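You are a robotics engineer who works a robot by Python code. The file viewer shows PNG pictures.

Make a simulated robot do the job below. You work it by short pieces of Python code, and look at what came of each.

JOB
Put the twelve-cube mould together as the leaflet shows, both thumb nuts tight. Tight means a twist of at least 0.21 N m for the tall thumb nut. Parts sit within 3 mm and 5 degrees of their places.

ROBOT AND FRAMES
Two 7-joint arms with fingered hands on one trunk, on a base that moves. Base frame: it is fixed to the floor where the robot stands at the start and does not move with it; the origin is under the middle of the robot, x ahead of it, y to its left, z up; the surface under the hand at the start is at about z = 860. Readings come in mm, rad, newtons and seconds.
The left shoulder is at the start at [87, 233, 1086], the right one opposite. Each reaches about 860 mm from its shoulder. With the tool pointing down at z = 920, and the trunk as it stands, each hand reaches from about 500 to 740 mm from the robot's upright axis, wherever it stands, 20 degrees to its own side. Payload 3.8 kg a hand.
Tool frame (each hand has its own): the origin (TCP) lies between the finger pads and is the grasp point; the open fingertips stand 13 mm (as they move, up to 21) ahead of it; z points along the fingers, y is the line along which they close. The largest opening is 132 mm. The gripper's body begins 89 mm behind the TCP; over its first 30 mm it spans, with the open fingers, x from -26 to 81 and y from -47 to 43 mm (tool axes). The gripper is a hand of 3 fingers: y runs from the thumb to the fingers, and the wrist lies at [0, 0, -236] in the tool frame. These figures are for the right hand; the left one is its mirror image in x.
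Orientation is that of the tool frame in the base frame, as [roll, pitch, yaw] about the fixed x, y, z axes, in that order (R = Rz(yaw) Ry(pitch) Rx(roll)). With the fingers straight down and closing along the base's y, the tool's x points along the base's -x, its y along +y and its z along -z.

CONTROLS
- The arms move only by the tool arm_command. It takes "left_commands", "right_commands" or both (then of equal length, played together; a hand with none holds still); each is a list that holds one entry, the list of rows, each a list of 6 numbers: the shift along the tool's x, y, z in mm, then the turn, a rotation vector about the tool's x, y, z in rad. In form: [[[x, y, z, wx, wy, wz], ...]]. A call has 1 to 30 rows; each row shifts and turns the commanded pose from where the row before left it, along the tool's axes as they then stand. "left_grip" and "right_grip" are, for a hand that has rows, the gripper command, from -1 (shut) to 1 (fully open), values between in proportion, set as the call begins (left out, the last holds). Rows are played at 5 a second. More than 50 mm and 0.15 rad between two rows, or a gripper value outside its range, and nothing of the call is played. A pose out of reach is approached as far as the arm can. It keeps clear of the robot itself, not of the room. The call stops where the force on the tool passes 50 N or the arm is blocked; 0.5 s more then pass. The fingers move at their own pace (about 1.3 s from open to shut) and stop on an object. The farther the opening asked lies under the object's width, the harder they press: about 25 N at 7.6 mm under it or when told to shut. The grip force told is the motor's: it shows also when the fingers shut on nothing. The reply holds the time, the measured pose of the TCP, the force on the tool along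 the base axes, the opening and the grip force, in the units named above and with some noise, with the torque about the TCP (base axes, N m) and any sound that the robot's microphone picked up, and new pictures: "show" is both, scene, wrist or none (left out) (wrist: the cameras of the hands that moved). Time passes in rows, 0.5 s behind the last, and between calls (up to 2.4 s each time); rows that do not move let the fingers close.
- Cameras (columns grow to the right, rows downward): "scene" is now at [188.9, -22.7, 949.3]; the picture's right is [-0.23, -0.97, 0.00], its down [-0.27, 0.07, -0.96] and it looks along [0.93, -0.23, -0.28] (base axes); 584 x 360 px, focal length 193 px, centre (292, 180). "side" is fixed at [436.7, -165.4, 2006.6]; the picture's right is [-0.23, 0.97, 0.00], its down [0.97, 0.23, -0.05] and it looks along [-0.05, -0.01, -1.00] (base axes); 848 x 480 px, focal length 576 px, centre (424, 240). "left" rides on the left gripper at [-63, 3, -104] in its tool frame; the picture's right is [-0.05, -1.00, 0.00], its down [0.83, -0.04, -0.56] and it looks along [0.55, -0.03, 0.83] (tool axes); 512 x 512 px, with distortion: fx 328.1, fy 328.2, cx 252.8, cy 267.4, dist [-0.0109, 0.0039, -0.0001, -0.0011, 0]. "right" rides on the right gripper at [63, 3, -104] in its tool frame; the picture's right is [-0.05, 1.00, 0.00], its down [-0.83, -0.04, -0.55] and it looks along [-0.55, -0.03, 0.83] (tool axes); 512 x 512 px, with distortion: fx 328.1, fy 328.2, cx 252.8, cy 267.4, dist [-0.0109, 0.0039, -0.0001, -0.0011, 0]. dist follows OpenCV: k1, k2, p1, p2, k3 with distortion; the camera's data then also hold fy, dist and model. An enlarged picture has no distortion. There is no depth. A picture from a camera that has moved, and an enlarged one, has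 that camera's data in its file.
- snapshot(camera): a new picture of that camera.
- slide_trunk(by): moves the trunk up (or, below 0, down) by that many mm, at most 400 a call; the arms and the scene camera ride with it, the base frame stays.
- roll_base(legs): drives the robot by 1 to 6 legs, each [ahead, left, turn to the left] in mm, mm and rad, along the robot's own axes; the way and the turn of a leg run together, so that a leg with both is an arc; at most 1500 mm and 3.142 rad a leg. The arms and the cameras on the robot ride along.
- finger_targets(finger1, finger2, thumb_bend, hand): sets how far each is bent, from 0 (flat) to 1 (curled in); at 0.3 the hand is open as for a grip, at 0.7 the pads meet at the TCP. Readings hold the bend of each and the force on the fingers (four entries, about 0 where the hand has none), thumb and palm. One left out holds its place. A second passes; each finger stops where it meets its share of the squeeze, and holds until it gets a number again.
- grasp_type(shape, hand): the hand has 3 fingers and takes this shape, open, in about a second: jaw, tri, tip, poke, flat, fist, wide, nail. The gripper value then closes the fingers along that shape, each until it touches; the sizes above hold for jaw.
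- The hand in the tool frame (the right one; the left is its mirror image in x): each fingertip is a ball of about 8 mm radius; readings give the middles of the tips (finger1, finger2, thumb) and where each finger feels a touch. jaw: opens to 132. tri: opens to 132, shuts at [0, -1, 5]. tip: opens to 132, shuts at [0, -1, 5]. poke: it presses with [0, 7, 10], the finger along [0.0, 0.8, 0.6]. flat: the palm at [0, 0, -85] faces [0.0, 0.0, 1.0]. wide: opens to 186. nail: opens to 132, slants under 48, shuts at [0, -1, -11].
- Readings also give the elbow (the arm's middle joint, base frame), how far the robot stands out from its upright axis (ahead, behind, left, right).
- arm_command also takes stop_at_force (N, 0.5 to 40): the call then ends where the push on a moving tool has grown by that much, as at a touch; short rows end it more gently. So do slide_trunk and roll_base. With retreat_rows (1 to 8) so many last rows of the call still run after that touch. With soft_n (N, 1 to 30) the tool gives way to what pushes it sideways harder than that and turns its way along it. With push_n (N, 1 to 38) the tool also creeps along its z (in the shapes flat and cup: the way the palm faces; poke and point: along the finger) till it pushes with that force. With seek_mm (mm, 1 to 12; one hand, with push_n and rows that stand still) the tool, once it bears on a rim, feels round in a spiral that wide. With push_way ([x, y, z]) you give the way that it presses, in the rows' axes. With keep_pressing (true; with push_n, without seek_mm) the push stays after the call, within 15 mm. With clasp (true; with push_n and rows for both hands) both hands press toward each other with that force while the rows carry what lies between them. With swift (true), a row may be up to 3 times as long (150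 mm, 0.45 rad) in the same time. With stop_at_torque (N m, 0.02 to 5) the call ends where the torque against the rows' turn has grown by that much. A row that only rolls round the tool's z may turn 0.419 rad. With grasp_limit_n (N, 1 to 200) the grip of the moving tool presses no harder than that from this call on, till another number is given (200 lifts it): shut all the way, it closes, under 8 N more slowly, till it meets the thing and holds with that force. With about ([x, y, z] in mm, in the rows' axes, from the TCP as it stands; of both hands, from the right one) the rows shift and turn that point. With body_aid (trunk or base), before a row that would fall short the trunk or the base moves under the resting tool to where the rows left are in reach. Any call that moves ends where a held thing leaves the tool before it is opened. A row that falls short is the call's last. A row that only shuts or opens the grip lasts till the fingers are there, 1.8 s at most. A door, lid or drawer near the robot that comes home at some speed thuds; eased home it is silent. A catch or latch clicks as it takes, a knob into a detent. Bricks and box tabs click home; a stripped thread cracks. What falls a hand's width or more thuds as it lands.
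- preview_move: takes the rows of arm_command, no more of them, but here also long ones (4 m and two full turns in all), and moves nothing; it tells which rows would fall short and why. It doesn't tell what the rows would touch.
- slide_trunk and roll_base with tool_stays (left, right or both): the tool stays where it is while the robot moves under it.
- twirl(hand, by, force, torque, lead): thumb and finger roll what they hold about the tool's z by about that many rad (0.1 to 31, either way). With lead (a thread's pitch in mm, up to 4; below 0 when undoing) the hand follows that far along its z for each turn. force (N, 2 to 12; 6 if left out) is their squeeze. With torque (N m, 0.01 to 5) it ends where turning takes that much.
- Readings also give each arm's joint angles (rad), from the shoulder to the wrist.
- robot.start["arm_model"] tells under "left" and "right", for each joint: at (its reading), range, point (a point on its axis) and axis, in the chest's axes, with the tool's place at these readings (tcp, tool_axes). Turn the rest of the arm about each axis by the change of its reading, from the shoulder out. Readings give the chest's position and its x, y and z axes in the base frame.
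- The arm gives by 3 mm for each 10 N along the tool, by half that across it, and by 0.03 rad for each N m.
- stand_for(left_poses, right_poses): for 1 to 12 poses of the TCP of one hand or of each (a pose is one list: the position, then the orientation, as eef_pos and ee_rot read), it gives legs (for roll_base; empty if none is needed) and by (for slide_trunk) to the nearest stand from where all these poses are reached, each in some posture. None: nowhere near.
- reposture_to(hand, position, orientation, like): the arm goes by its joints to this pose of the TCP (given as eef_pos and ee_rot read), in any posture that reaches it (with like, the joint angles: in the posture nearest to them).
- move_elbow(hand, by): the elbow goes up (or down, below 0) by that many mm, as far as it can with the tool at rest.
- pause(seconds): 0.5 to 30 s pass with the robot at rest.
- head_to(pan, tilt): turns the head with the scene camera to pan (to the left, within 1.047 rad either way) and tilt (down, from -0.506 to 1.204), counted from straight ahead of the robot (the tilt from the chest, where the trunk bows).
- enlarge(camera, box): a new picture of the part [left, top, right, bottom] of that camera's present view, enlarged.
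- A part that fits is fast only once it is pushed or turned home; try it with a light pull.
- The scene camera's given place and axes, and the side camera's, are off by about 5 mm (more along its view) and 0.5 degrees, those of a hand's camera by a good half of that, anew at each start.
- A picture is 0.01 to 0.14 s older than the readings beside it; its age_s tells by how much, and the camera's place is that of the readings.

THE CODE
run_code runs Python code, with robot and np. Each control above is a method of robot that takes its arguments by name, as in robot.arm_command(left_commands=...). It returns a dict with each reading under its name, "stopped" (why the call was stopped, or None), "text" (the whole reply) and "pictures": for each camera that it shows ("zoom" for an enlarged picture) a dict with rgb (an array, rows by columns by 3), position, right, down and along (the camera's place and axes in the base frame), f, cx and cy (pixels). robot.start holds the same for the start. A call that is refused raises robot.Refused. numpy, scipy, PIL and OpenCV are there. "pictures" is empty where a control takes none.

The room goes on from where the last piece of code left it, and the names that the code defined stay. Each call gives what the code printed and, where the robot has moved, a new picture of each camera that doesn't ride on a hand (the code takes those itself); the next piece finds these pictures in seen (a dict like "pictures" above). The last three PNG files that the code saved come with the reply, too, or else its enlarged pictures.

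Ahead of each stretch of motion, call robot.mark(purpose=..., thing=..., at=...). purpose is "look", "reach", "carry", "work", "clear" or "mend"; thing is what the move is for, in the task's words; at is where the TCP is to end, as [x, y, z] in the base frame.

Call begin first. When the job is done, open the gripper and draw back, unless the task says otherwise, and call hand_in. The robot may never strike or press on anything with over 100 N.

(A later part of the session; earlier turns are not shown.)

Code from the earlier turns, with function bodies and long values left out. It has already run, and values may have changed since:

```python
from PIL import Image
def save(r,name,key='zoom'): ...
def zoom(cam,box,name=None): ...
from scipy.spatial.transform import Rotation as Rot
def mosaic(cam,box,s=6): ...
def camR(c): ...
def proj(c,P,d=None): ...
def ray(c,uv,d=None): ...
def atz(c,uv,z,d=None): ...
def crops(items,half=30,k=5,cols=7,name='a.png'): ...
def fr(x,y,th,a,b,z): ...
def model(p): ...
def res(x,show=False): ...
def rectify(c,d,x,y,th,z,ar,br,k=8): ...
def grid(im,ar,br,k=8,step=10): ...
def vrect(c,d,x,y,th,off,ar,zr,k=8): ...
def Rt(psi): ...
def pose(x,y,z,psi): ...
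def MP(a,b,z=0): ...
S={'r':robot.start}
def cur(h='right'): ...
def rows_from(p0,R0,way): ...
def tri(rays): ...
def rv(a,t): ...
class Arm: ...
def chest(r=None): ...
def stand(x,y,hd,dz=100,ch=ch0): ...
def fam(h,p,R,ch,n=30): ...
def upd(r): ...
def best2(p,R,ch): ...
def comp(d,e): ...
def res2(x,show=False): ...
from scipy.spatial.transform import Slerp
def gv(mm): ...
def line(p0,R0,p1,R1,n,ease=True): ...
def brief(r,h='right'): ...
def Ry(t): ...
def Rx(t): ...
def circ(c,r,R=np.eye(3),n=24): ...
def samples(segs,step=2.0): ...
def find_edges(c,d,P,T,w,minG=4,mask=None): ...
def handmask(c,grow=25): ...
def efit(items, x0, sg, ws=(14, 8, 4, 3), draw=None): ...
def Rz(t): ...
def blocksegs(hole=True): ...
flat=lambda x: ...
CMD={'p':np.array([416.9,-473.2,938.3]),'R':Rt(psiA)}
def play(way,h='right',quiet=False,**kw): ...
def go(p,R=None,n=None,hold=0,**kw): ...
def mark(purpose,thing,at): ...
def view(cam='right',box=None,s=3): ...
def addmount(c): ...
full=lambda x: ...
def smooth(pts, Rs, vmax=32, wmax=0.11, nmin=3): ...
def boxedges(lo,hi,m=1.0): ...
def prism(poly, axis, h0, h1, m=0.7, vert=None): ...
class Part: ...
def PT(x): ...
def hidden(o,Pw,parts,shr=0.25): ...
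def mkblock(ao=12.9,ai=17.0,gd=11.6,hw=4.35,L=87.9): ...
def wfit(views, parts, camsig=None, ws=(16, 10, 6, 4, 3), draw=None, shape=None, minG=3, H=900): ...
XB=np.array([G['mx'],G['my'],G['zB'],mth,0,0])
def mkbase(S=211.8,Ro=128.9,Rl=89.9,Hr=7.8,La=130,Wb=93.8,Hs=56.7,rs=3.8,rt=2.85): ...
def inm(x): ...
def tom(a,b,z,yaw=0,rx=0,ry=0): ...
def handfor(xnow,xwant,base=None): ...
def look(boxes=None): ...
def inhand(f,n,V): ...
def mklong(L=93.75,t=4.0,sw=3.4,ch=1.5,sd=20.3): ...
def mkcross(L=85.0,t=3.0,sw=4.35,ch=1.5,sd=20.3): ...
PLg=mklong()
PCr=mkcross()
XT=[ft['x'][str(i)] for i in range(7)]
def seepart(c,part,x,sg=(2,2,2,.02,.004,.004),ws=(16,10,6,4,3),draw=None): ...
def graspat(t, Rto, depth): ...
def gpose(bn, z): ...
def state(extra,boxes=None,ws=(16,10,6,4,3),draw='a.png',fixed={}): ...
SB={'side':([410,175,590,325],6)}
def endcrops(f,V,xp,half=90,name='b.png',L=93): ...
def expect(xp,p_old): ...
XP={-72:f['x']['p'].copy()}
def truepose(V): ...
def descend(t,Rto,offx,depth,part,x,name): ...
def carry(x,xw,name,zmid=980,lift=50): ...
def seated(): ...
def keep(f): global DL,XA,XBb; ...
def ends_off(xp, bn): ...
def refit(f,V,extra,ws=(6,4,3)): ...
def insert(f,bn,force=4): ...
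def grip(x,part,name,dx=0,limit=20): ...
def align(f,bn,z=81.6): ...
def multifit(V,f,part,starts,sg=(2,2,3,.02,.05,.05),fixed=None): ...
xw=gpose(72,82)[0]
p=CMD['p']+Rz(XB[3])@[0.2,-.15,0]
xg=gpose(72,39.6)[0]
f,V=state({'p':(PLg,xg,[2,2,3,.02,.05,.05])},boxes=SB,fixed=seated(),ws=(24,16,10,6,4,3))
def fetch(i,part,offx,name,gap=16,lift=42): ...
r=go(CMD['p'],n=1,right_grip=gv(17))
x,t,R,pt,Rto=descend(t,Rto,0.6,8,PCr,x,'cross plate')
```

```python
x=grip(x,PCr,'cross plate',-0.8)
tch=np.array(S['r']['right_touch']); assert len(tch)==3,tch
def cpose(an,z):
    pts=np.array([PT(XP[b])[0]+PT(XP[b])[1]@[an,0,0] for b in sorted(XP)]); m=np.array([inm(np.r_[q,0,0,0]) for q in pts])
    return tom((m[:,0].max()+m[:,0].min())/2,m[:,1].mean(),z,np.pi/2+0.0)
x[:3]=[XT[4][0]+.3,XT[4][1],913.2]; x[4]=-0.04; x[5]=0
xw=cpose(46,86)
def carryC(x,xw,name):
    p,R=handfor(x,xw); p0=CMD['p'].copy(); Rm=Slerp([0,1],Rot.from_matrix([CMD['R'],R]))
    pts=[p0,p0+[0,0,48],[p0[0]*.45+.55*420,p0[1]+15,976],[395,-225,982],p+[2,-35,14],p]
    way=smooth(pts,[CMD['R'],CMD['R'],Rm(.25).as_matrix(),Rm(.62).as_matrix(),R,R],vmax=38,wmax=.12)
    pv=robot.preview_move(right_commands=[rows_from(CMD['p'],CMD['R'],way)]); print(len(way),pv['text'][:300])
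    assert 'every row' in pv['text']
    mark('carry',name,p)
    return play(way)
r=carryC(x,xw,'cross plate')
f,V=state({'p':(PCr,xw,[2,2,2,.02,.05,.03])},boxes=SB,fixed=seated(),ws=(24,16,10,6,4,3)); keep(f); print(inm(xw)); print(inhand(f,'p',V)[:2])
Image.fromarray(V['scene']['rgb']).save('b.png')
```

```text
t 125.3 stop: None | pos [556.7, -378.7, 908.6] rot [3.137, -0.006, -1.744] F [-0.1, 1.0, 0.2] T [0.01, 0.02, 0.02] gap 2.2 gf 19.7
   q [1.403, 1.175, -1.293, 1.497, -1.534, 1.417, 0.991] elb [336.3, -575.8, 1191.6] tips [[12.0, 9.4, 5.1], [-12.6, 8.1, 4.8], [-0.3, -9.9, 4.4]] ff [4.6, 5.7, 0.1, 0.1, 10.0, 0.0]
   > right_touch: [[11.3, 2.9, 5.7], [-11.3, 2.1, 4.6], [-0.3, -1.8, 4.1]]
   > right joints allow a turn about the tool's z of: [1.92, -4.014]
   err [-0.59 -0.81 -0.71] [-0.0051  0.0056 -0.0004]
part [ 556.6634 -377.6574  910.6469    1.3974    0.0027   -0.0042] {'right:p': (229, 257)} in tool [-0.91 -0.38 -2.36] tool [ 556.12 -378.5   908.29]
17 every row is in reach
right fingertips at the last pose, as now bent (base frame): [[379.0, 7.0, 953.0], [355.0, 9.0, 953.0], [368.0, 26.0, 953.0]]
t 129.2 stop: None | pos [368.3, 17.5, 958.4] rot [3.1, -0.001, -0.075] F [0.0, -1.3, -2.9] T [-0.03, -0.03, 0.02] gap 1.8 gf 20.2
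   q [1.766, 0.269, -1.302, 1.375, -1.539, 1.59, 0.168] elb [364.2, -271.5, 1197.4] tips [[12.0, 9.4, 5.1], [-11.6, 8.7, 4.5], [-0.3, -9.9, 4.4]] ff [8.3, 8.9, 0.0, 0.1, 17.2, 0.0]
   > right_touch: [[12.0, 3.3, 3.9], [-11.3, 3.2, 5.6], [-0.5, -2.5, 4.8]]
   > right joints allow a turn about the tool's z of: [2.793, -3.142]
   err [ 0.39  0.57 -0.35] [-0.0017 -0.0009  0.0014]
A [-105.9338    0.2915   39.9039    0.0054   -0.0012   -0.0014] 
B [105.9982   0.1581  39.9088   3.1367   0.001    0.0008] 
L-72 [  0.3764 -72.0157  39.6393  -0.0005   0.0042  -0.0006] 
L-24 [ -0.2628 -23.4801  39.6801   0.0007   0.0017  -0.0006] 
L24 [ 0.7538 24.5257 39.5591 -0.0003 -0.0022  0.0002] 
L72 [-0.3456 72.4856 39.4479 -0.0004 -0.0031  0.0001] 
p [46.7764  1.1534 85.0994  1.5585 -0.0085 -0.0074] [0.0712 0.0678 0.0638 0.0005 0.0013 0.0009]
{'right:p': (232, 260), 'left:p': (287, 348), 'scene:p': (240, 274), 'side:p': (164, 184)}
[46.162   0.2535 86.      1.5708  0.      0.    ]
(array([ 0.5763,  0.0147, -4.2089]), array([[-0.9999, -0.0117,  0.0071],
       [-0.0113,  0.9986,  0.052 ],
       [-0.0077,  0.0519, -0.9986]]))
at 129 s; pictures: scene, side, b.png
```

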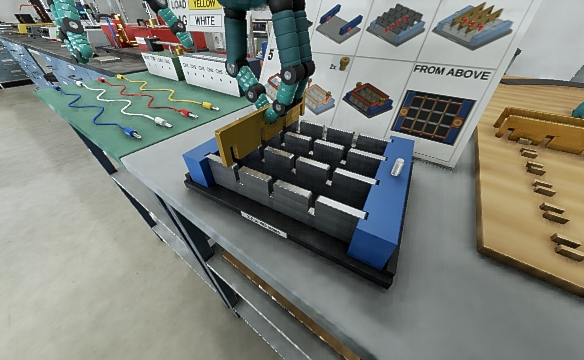

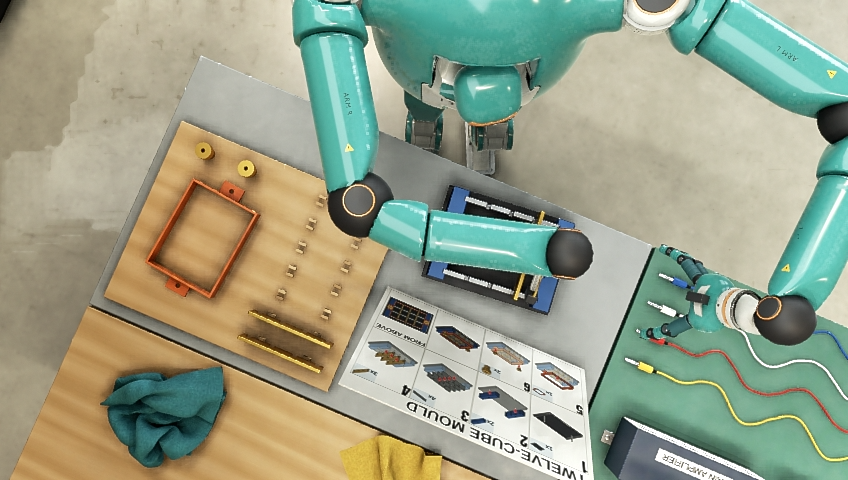

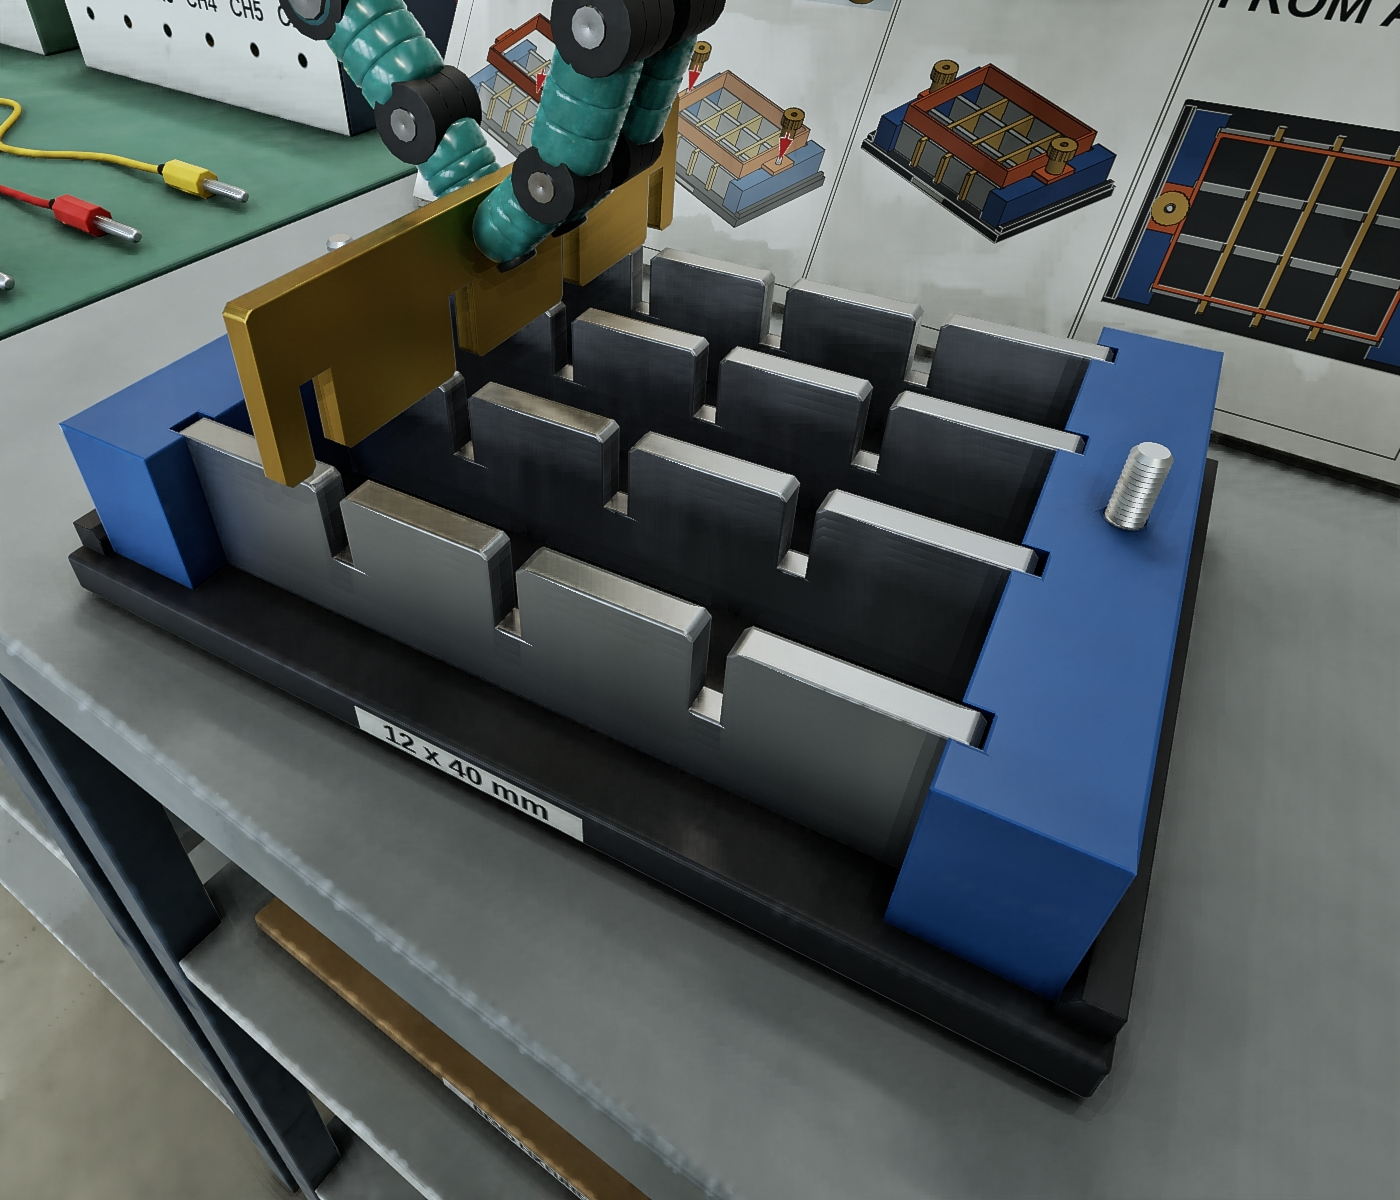

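```python
def crossA(f,an):
    xw=cpose(an,82); p,R=handfor(f['x']['p'],xw)
    mark('carry','cross plate',p+[0,0,-19.5])
    r=play([(p+[0,0,-dz],R) for dz in(0,1.5,3,5,8,12,16,19.5)],stop_at_force=4)
    CMD['p']=np.r_[p[:2],CMD['p'][2]]; CMD['R']=R
    xg=cpose(an,82-(p[2]-CMD['p'][2]))
    f,V=state({'p':(PCr,xg,[2,2,2,.02,.05,.03])},boxes=SB,fixed={**seated(),**crosses()},ws=(20,12,8,5,3)); keep(f); print(inm(xg))
    Image.fromarray(V['scene']['rgb']).save('b.png'); return f,V
XC={}
def crosses(): return {('C%d'%a):(PCr,XC[a],[.3,.3,.3,.002,.005,.002]) for a in XC}
f,V=crossA(f,46)
```

```text
t 131.2 stop: None | pos [369.2, 16.2, 933.6] rot [3.091, -0.007, -0.068] F [0.7, 0.0, -2.1] T [0.0, -0.03, 0.01] gap 2.0 gf 20.5
   q [1.738, 0.253, -1.33, 1.367, -1.569, 1.564, 0.157] elb [366.9, -266.7, 1188.8] tips [[12.0, 9.4, 5.1], [-11.6, 8.7, 4.5], [-0.3, -9.9, 4.4]] ff [8.4, 9.5, 0.0, 0.1, 17.7, 0.1]
   > right_touch: [[11.9, 2.7, 4.3], [-10.6, 3.5, 5.2], [0.3, -2.9, 5.0]]
   > right joints allow a turn about the tool's z of: [2.793, -3.142]
   err [ 0.54 -0.06 -2.55] [-0.0019  0.0004 -0.004 ]
A [-105.9464    0.3474   39.8648    0.0052   -0.0013   -0.0015] 
B [105.9595   0.182   39.8916   3.1366   0.0011   0.0008] 
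L-72 [  0.3179 -71.9628  39.6404  -0.0006   0.0039  -0.0009] 
L-24 [ -0.2258 -23.4372  39.6732   0.0004   0.0024  -0.0006] 
L24 [ 0.7186 24.6669 39.5772 -0.0001 -0.0023  0.0002] 
L72 [-0.3643 72.5528 39.4656 -0.0004 -0.0011  0.0003] 
p [46.3885 -0.1871 62.668   1.5633 -0.0028 -0.0112] [0.0723 0.0613 0.0677 0.0005 0.0014 0.001 ]
{'right:p': (248, 251), 'left:p': (242, 295), 'scene:p': (179, 193), 'side:p': (153, 180)}
[46.2041  0.3737 62.5     1.5708  0.      0.    ]
at 131 s; pictures: scene, side, b.png
```

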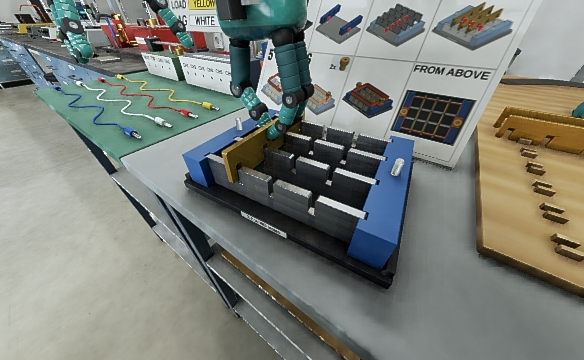

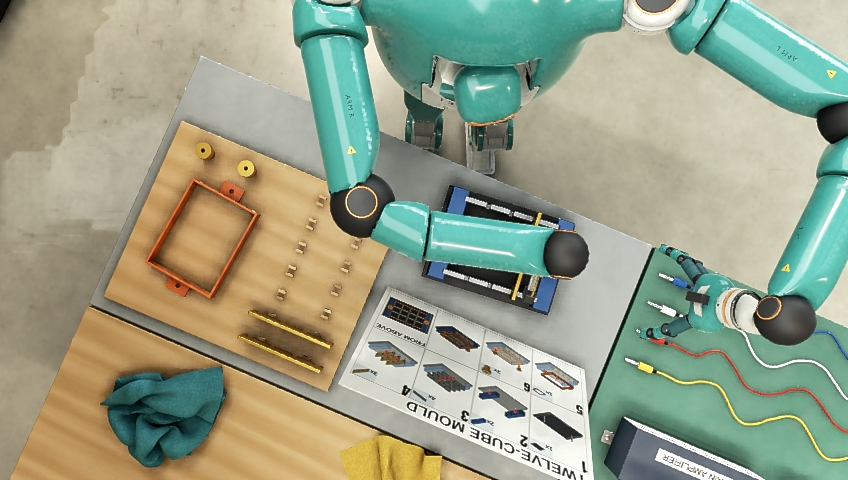

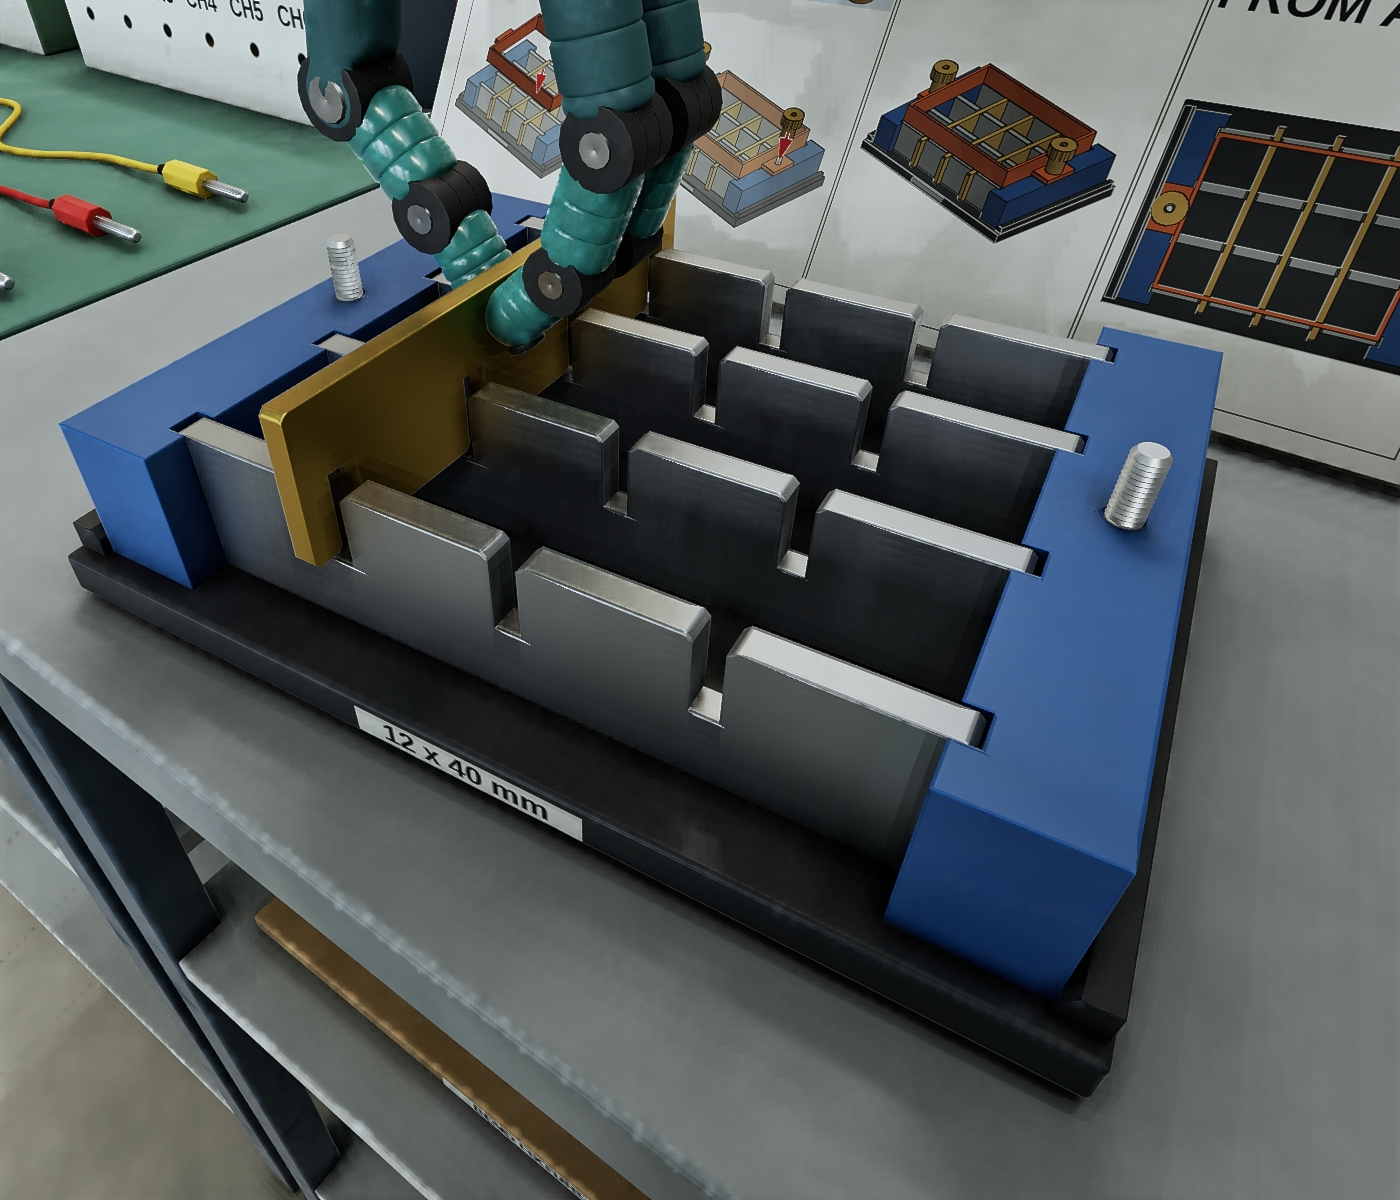

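```python
def atb(v,uv,b):
    o,d=ray(V[v],uv,f['d'][v]); o=inm(np.r_[o,0,0,0])[:3]; d=Rz(XB[3]).T@d; return (o+d*(b-o[1])/d[1]).round(1)
print('thumb distal pin',atb('scene',(418,214),11),'disc edge',atb('scene',(393,220),10),atb('scene',(424,253),10))
print('thumb middle pin',atb('scene',(325,103),12),'disc edge',atb('scene',(299,90),11),atb('scene',(335,140),11))
print('link underside',atb('scene',(372,178),3))
print('finger distal pin',atb('scene',(551,287),22),'disc bottom',atb('scene',(553,316),21),'middle pin',atb('scene',(593,150),24))
```

```text
thumb distal pin [66.8 11.  74.6] disc edge [76.2 10.  70.9] [67.4 10.  64.1]
thumb middle pin [90.6 12.  97.4] disc edge [99.5 11.  98.9] [90.4 11.  88.6]
link underside [87.8  3.  77.4]
finger distal pin [21.1 22.  70.4] disc bottom [21.5 21.  62.8] middle pin [  8.5  24.  102.7]
at 131 s; pictures: none, as the robot has not moved
```

```python
def crossB(f,an,force=7):
    z=inm(f['x']['p'])[2]-1; xw=cpose(an,z); p,R=handfor(f['x']['p'],xw)
    mark('carry','cross plate',p+[0,0,39.6-z])
    r=play([(p+[0,0,-dz],R) for dz in(0,1.5,3,5,8,12,16,19,z-39.6,z-39.6+1.5)],stop_at_force=force)
    CMD['p']=np.r_[p[:2],CMD['p'][2]]; CMD['R']=R
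    xg=cpose(an,max(39.6,z-(p[2]-CMD['p'][2])))
    f,V=state({'p':(PCr,xg,[2,2,3,.02,.05,.03])},boxes=SB,fixed={**seated(),**crosses()},ws=(20,12,8,5,3)); keep(f); print(inm(xg))
    Image.fromarray(V['scene']['rgb']).save('b.png'); return f,V
f,V=crossB(f,46)
```

```text
t 133.1 stop: stopped in row 7 (right hand): the force on the tool changed by as much as was asked; the commanded pose now lies on the row's line, as far along as the tool got | pos [368.5, 16.7, 929.1] rot [3.087, -0.016, -0.058] F [0.6, -0.9, -2.7] T [-0.01, 0.01, -0.02] gap 2.9 gf 19.7
   q [1.733, 0.25, -1.342, 1.374, -1.583, 1.557, 0.159] elb [365.4, -267.2, 1185.0] tips [[11.3, 8.4, 3.8], [-11.6, 8.7, 4.5], [-0.6, -8.9, 3.5]] ff [8.8, 10.1, 0.0, 0.1, 18.8, 0.0]
   > right_touch: [[11.0, 3.1, 4.0], [-11.6, 3.4, 5.3], [0.4, -2.8, 3.2]]
   > right joints allow a turn about the tool's z of: [2.793, -3.142]
   > stopped in row 7 (right hand): the force on the tool changed by as much as was asked; the commanded pose now lies on the row's line, as far along as the tool got
   err [0. 0. 0.] [0. 0. 0.]
A [-105.9157    0.3202   39.8694    0.0047   -0.0014   -0.0016] 
B [106.0154   0.1037  39.8808   3.1362   0.001    0.0007] 
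L-72 [  0.3375 -71.4133  39.6181   0.0002   0.0037  -0.0009] 
L-24 [ -0.2488 -23.491   39.678   -0.0001   0.0018  -0.0004] 
L24 [ 0.3098 24.6487 39.6044  0.0002 -0.0037  0.0003] 
L72 [-0.2544 72.5166 39.4749 -0.0006 -0.0007  0.0005] 
p [46.1118  0.4281 56.9893  1.5705 -0.0007  0.0049] [0.0762 0.0596 0.0705 0.0006 0.0014 0.0011]
{'right:p': (257, 261), 'left:p': (198, 241), 'scene:p': (135, 147), 'side:p': (147, 176)}
[46.1771  0.4471 55.6321  1.5708  0.      0.    ]
at 133 s; pictures: scene, side, b.png
```

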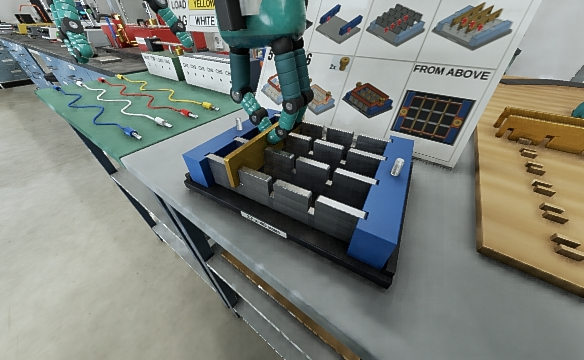

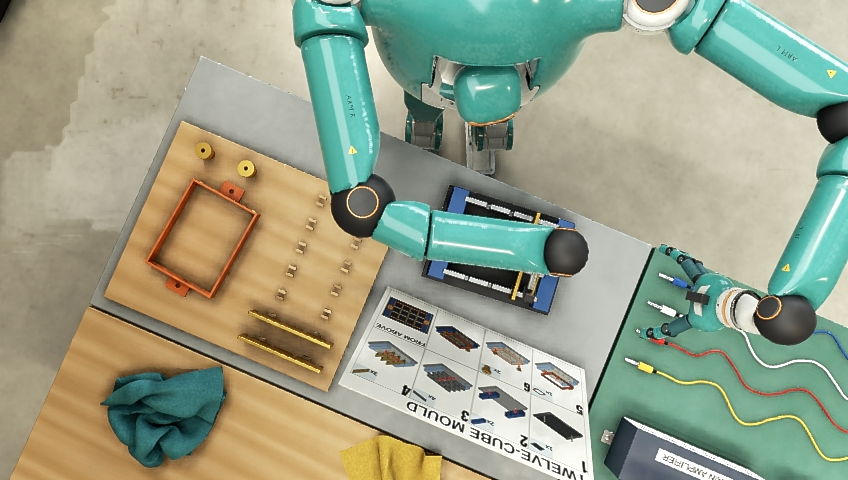

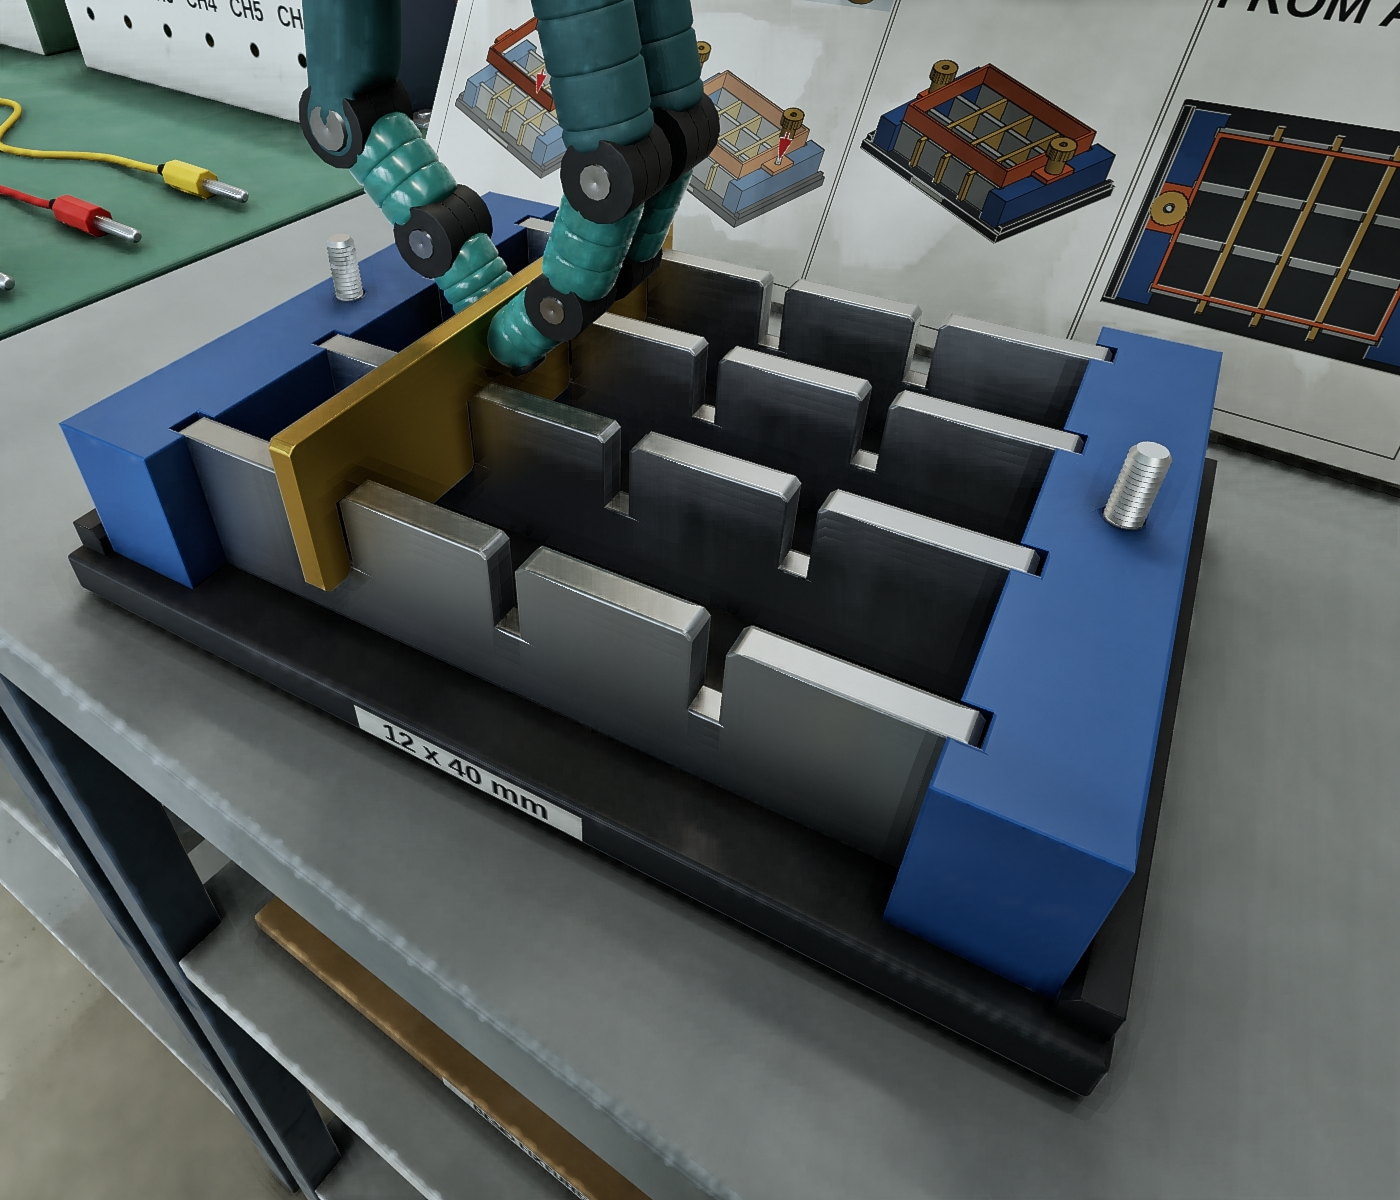

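```python
def crossC(f,an,force=10):
    z=inm(f['x']['p'])[2]; p=CMD['p'].copy(); R=CMD['R']; d=z-39.6
    mark('work','cross plate',p+[0,0,-d])
    dz=[v for v in(2,5,9,13,17) if v<d-1.5]+[d-.5,d+1,d+2.2]
    r=play([(p+[0,0,-v],R) for v in dz],stop_at_force=force)
    CMD['p']=np.r_[p[:2],CMD['p'][2]]; CMD['R']=R
    xg=cpose(an,max(39.6,z-(p[2]-CMD['p'][2])))
    f,V=state({'p':(PCr,xg,[2,2,3,.02,.05,.03])},boxes=SB,fixed={**seated(),**crosses()},ws=(20,12,8,5,3)); keep(f); print(inm(xg))
    Image.fromarray(V['scene']['rgb']).save('b.png'); return f,V
f,V=crossC(f,46)
```

```text
t 134.8 stop: None | pos [367.7, 15.1, 911.3] rot [3.089, -0.016, -0.06] F [0.9, 0.0, 1.7] T [0.02, -0.01, 0.03] gap 2.9 gf 20.1
   q [1.707, 0.239, -1.365, 1.368, -1.606, 1.531, 0.157] elb [365.5, -269.3, 1174.4] tips [[11.3, 8.4, 3.8], [-11.6, 8.7, 4.5], [-0.6, -8.9, 3.5]] ff [8.9, 11.0, 0.1, 0.0, 19.3, 0.0]
   > right_touch: [[11.7, 3.2, 3.6], [-12.8, 2.5, 3.9], [0.3, -3.3, 4.6]]
   > right joints allow a turn about the tool's z of: [2.793, -3.142]
   err [-0.34 -0.98  1.79] [-0.0008  0.0024 -0.0035]
A [-105.932     0.4149   39.896     0.0049   -0.0014   -0.0016] 
B [106.0626   0.2423  39.9159   3.1367   0.001    0.0007] 
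L-72 [  0.3518 -71.306   39.6054   0.0004   0.0018  -0.0011] 
L-24 [ -0.2288 -23.3776  39.6945  -0.0002   0.0013  -0.0005] 
L24 [ 0.2324 24.7584 39.6244 -0.0001 -0.0052  0.0003] 
L72 [-0.2852 72.6178 39.4903 -0.0005 -0.0005  0.0007] 
p [45.9431  0.9558 39.4832  1.5715 -0.0014  0.0014] [0.0764 0.0569 0.0714 0.0006 0.002  0.0011]
{'right:p': (163, 186), 'left:p': (157, 162), 'scene:p': (117, 129), 'side:p': (147, 150)}
[46.0415  0.5616 39.6     1.5708  0.      0.    ]
at 135 s; pictures: scene, side, b.png
```

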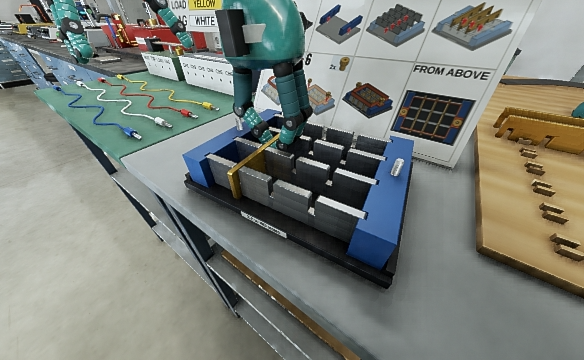

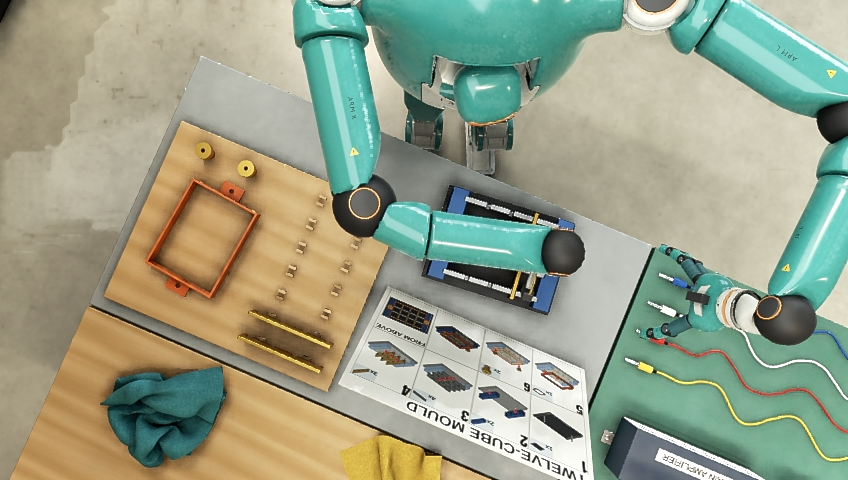

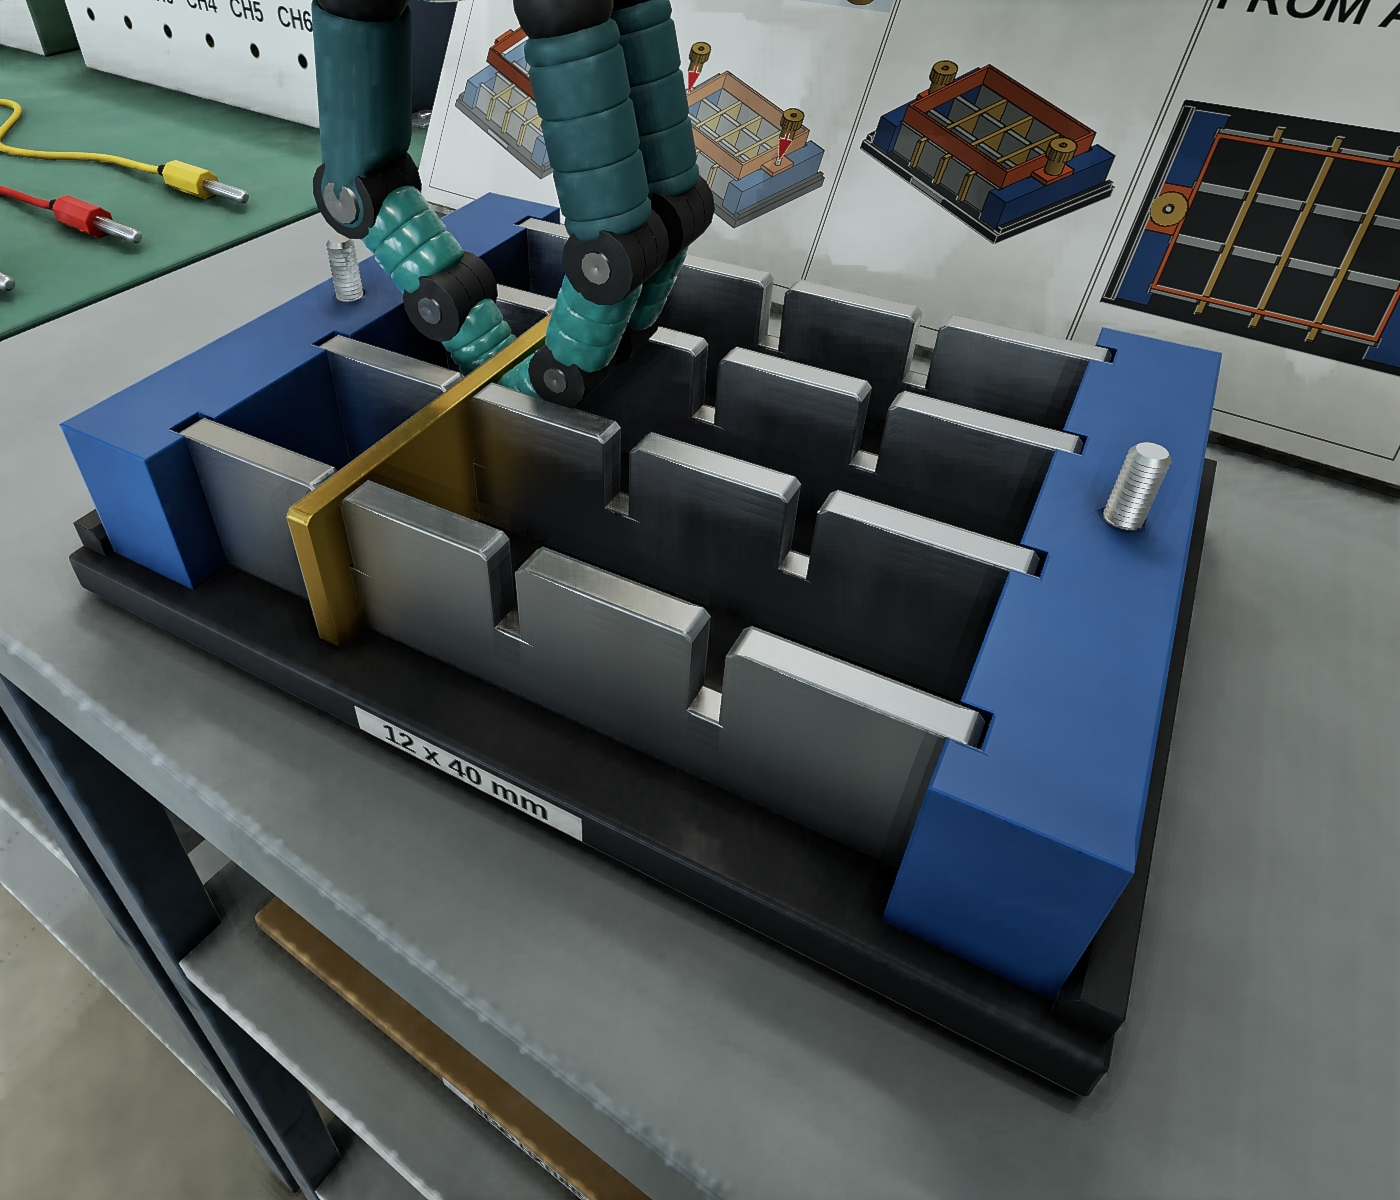

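```python
XC[46]=f['x']['p'].copy()
def release(name,gap=16,up=2.0):
    mark('clear',name,CMD['p']+[0,0,up])
    r=go(CMD['p'],n=1,right_grip=gv(gap))
    return r
r=release('cross plate'); print(r['right_finger forces'])
assert max(r['right_finger forces'])<3
x,t,R,pt,Rto=fetch(5,PCr,0,'cross plate',gap=16)
def descendC(i,t,pt,Rto):
    d=Rto.T@(np.r_[XT[i][:2],912.8]-pt); t=np.array([d[0],t[1],d[2]]); print('plate in tool',t)
    g=CMD['p']+Rto@(t-np.array([0,0,4.0-8.3])); mark('reach','cross plate',g)
    r=go(g,n=3,stop_at_force=5); assert r['stopped'] is None
    c=view('right',[130,0,380,450]); addmount(c)
    x,t,R,pt,Rto=seepart(c,PCr,XT[i],sg=(2,2,.7,.02,.004,.004),draw='a.png'); d=Rto.T@(np.r_[XT[i][:2],912.8]-pt); print('plate in tool',d)
    return x,d
x,d=descendC(5,t,pt,Rto)
```

```text
t 136.3 stop: None | pos [367.8, 15.1, 911.3] rot [3.089, -0.014, -0.06] F [-0.3, 0.7, 0.3] T [0.02, 0.03, 0.01] gap 17.1 gf 0.0
   q [1.709, 0.239, -1.365, 1.368, -1.606, 1.531, 0.159] elb [365.5, -269.3, 1174.4] tips [[12.7, 16.3, 5.7], [-11.7, 17.7, 5.2], [-0.7, -17.2, 3.5]] ff [0.0, 0.4, 0.1, 0.1, 0.1, 0.0]
   > left_mean force: [0.16, 0.09, -0.04]
   > right_mean force: [0.0, 0.16, -0.12]
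   > right_touch: [-, [-18.8, 21.1, 1.9], -]
   > right joints allow a turn about the tool's z of: [2.793, -3.142]
   err [-0.24 -0.98  1.79] [-0.0007  0.0044 -0.0035]
[0.0, 0.4, 0.1, 0.1, 0.1, 0.0]
17 every row is in reach
right fingertips at the last pose, as now bent (base frame): [[586.0, -397.0, 926.0], [588.0, -373.0, 926.0], [621.0, -391.0, 927.0]]
t 140.2 stop: None | pos [604.8, -388.0, 931.2] rot [-3.141, -0.005, -1.746] F [-0.4, 0.4, -0.5] T [0.02, 0.01, -0.03] gap 16.5 gf 0.0
   q [1.461, 1.087, -1.274, 1.236, -1.518, 1.482, 0.831] elb [350.3, -545.2, 1193.4] tips [[12.7, 16.3, 5.7], [-12.3, 14.8, 5.1], [-0.7, -17.2, 3.5]] ff [0.1, 0.1, 0.0, 0.1, 0.1, 0.0]
   > right joints allow a turn about the tool's z of: [2.094, -3.84]
   err [ 0.05 -0.55  1.2 ] [-0.005   0.0003 -0.0023]
part [ 604.8117 -387.3628  912.4594    1.3983   -0.0054   -0.0002] {'right:p': (296, 320)} in tool [-1.25 -0.52 18.89] tool [ 604.08 -388.39  931.36]
plate in tool [-1.1492 -0.5215 18.5539]
t 141.6 stop: None | pos [605.2, -387.0, 908.5] rot [3.141, -0.006, -1.745] F [0.3, 1.2, -0.1] T [0.01, 0.02, -0.01] gap 16.5 gf 0.0
   q [1.429, 1.065, -1.283, 1.215, -1.532, 1.447, 0.824] elb [354.6, -539.3, 1181.7] tips [[12.7, 16.3, 5.7], [-12.3, 14.8, 5.1], [-0.7, -17.2, 3.5]] ff [0.0, 0.0, 0.0, 0.0, 0.0, 0.0]
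   > right joints allow a turn about the tool's z of: [2.094, -3.84]
   err [-0.27 -0.46  1.36] [-0.0058  0.0016 -0.0013]
part [ 605.833  -386.6378  912.9189    1.3985    0.0018    0.0006] {'right:p': (283, 303)} in tool [-0.43  0.14 -3.95] tool [ 605.89 -387.11  908.97]
plate in tool [ 0.5515  1.0606 -3.823 ]
at 142 s; pictures: scene, side, a.png
```

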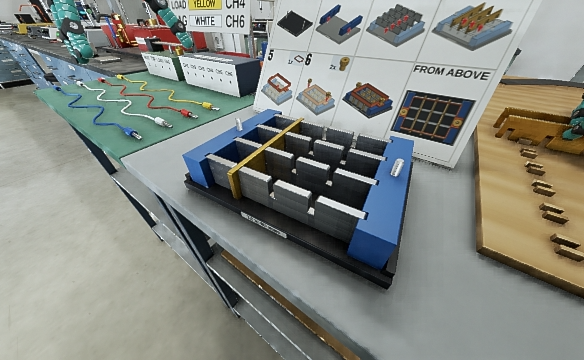

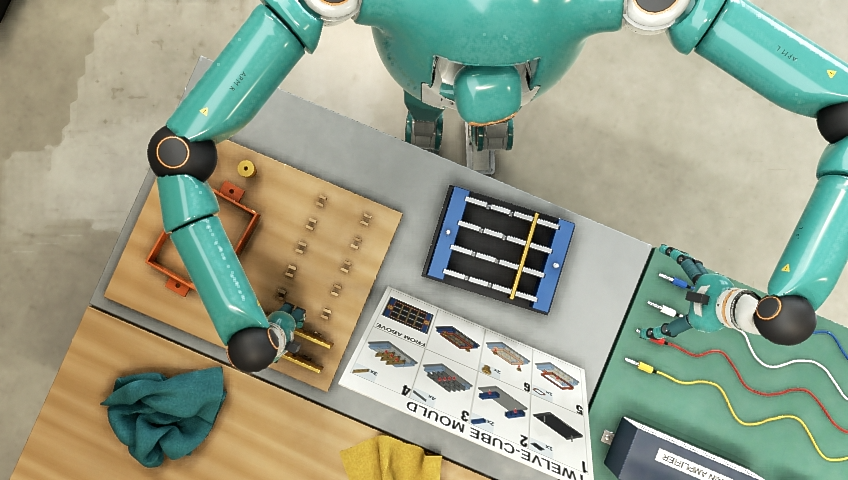

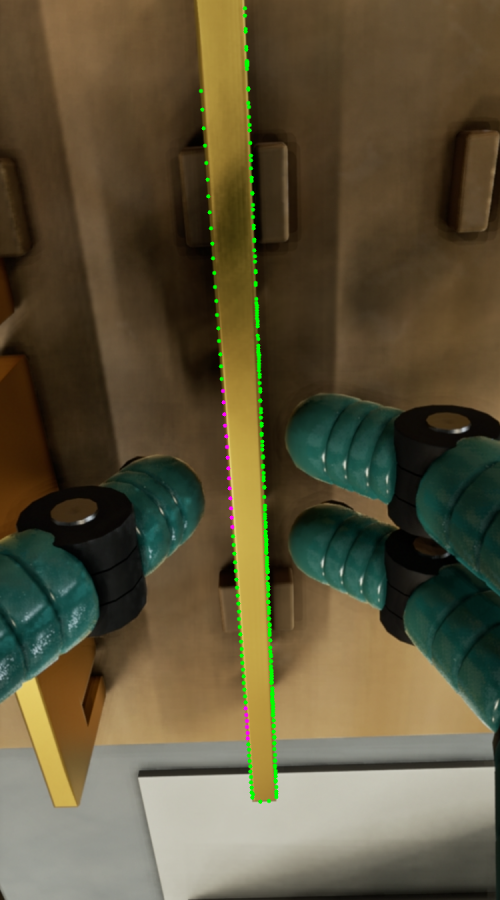

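```python
x=grip(x,PCr,'cross plate',0)
tch=np.array(S['r']['right_touch']); assert len(tch)==3,tch
x[:3]=[XT[5][0]+.6,XT[5][1],913.0]; x[4]=-0.048; x[5]=0
xw=cpose(0,85)
r=carryC(x,xw,'cross plate')
f,V=state({'p':(PCr,xw,[2,2,2,.02,.05,.03])},boxes=SB,fixed={**seated(),**crosses()},ws=(24,16,10,6,4,3)); keep(f); print(inm(xw)); print(inhand(f,'p',V)[:2])
```

```text
t 142.7 stop: None | pos [605.1, -387.0, 908.5] rot [3.141, -0.006, -1.745] F [-1.3, 0.6, -0.7] T [0.01, -0.02, 0.01] gap 3.4 gf 20.0
   q [1.429, 1.065, -1.283, 1.216, -1.532, 1.447, 0.824] elb [354.6, -539.3, 1181.7] tips [[12.0, 9.3, 5.1], [-11.9, 9.2, 4.8], [-0.6, -9.2, 4.2]] ff [4.3, 5.4, 0.1, 0.0, 9.1, 0.1]
   > left_mean force: [0.05, 0.03, 0.04]
   > right_mean force: [-0.06, 0.13, 0.35]
   > right_touch: [[12.0, 3.6, 5.1], [-11.9, 3.1, 5.1], [-0.1, -2.1, 3.4]]
   > right joints allow a turn about the tool's z of: [2.094, -3.84]
   err [-0.37 -0.46  1.36] [-0.0058  0.0016 -0.0013]
part [ 606.1582 -385.5995  911.7002    1.3981    0.0007   -0.0032] {'right:p': (232, 258)} in tool [-1.52 -0.06 -2.84] tool [ 605.83 -387.1   908.86]
17 every row is in reach
right fingertips at the last pose, as now bent (base frame): [[375.0, -40.0, 952.0], [351.0, -39.0, 952.0], [365.0, -21.0, 952.0]]
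t 146.6 stop: None | pos [364.5, -31.2, 955.2] rot [3.09, -0.001, -0.08] F [0.3, -0.2, -3.5] T [0.0, -0.02, 0.05] gap 2.7 gf 19.8
   q [1.714, 0.403, -1.295, 1.578, -1.546, 1.602, 0.229] elb [380.9, -316.4, 1197.2] tips [[12.0, 9.3, 5.1], [-11.9, 9.2, 4.8], [0.1, -7.9, 3.1]] ff [8.2, 8.8, 0.0, 0.1, 17.2, 0.0]
   > right_touch: [[12.0, 4.8, 4.0], [-11.8, 2.9, 5.1], [-0.6, -2.5, 3.7]]
   > right joints allow a turn about the tool's z of: [2.793, -3.142]
   err [ 0.35 -0.68 -0.64] [-0.0037 -0.0007 -0.003 ]
A [-105.9334    0.4964   39.9669    0.0049   -0.0013   -0.0016] 
B [106.0111   0.2926  39.9341   3.1371   0.0009   0.0007] 
L-72 [  0.3683 -71.2544  39.6445   0.0003   0.0005  -0.0013] 
L-24 [ -0.2372 -23.2985  39.703   -0.0004   0.0019  -0.0006] 
L24 [ 0.2303 24.7552 39.6181 -0.0002 -0.0047  0.0001] 
L72 [-0.2929 72.654  39.4766  0.     -0.0009  0.0003] 
C46 [45.9062  0.9986 39.4574  1.5717  0.0012  0.001 ] 
p [-1.3458  2.3445 83.0772  1.5529  0.0076 -0.0043] [0.0687 0.066  0.0683 0.0005 0.0012 0.0009]
{'right:p': (235, 249), 'left:p': (302, 344), 'scene:p': (224, 232), 'side:p': (180, 186)}
[ 0.0333  0.6731 85.      1.5708  0.      0.    ]
(array([-0.079 ,  0.5305, -4.0282]), array([[-0.9999, -0.0137,  0.0021],
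       [-0.0136,  0.9989,  0.046 ],
       [-0.0027,  0.0459, -0.9989]]))
at 147 s; pictures: scene, side
```

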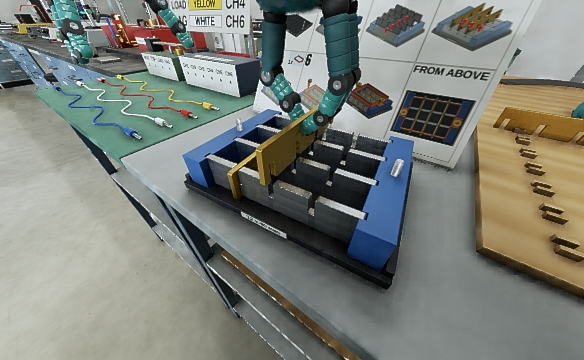

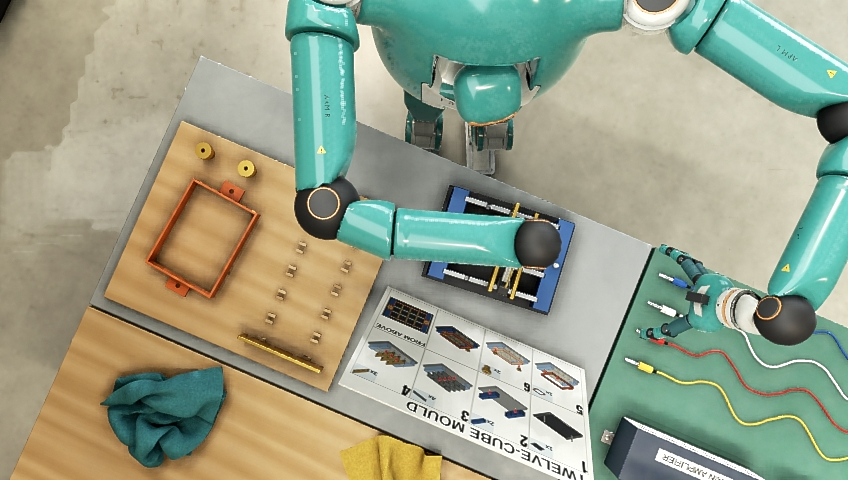

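```python
f,V=crossA(f,0)
```

```text
t 148.7 stop: None | pos [366.5, -29.6, 934.9] rot [3.102, -0.002, -0.063] F [-0.3, 0.4, -3.9] T [0.04, 0.01, -0.01] gap 2.7 gf 20.0
   q [1.682, 0.398, -1.318, 1.578, -1.587, 1.564, 0.208] elb [379.5, -315.9, 1185.4] tips [[12.0, 9.3, 5.1], [-11.9, 9.2, 4.8], [0.1, -7.9, 3.1]] ff [8.2, 8.7, 0.0, 0.1, 17.1, 0.0]
   > right_touch: [[11.8, 4.1, 4.4], [-11.0, 3.1, 5.6], [0.0, -1.7, 4.4]]
   > right joints allow a turn about the tool's z of: [2.793, -3.142]
   err [ 0.61 -0.37 -0.38] [ 0.0011  0.0024 -0.0039]
A [-105.9365    0.4569   39.897     0.005    -0.0014   -0.0016] 
B [106.0209   0.2886  39.9528   3.1371   0.0009   0.0006] 
L-72 [  0.3986 -71.256   39.6614   0.0005   0.0002  -0.0013] 
L-24 [ -0.244  -23.3328  39.7049  -0.0001   0.0019  -0.0007] 
L24 [ 0.2285 24.7724 39.6354 -0.0006 -0.0048  0.0003] 
L72 [-0.2928 72.643  39.4886  0.0001 -0.001   0.0001] 
C46 [45.8862  1.0131 39.5453  1.572  -0.      0.0015] 
p [-0.1558  0.1554 62.2995  1.5707 -0.0076 -0.0008] [0.0714 0.0598 0.0706 0.0005 0.0012 0.0011]
{'right:p': (252, 256), 'left:p': (267, 290), 'scene:p': (166, 175), 'side:p': (160, 178)}
[ 0.0377  0.7141 62.5     1.5708  0.      0.    ]
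at 149 s; pictures: scene, side, b.png
```

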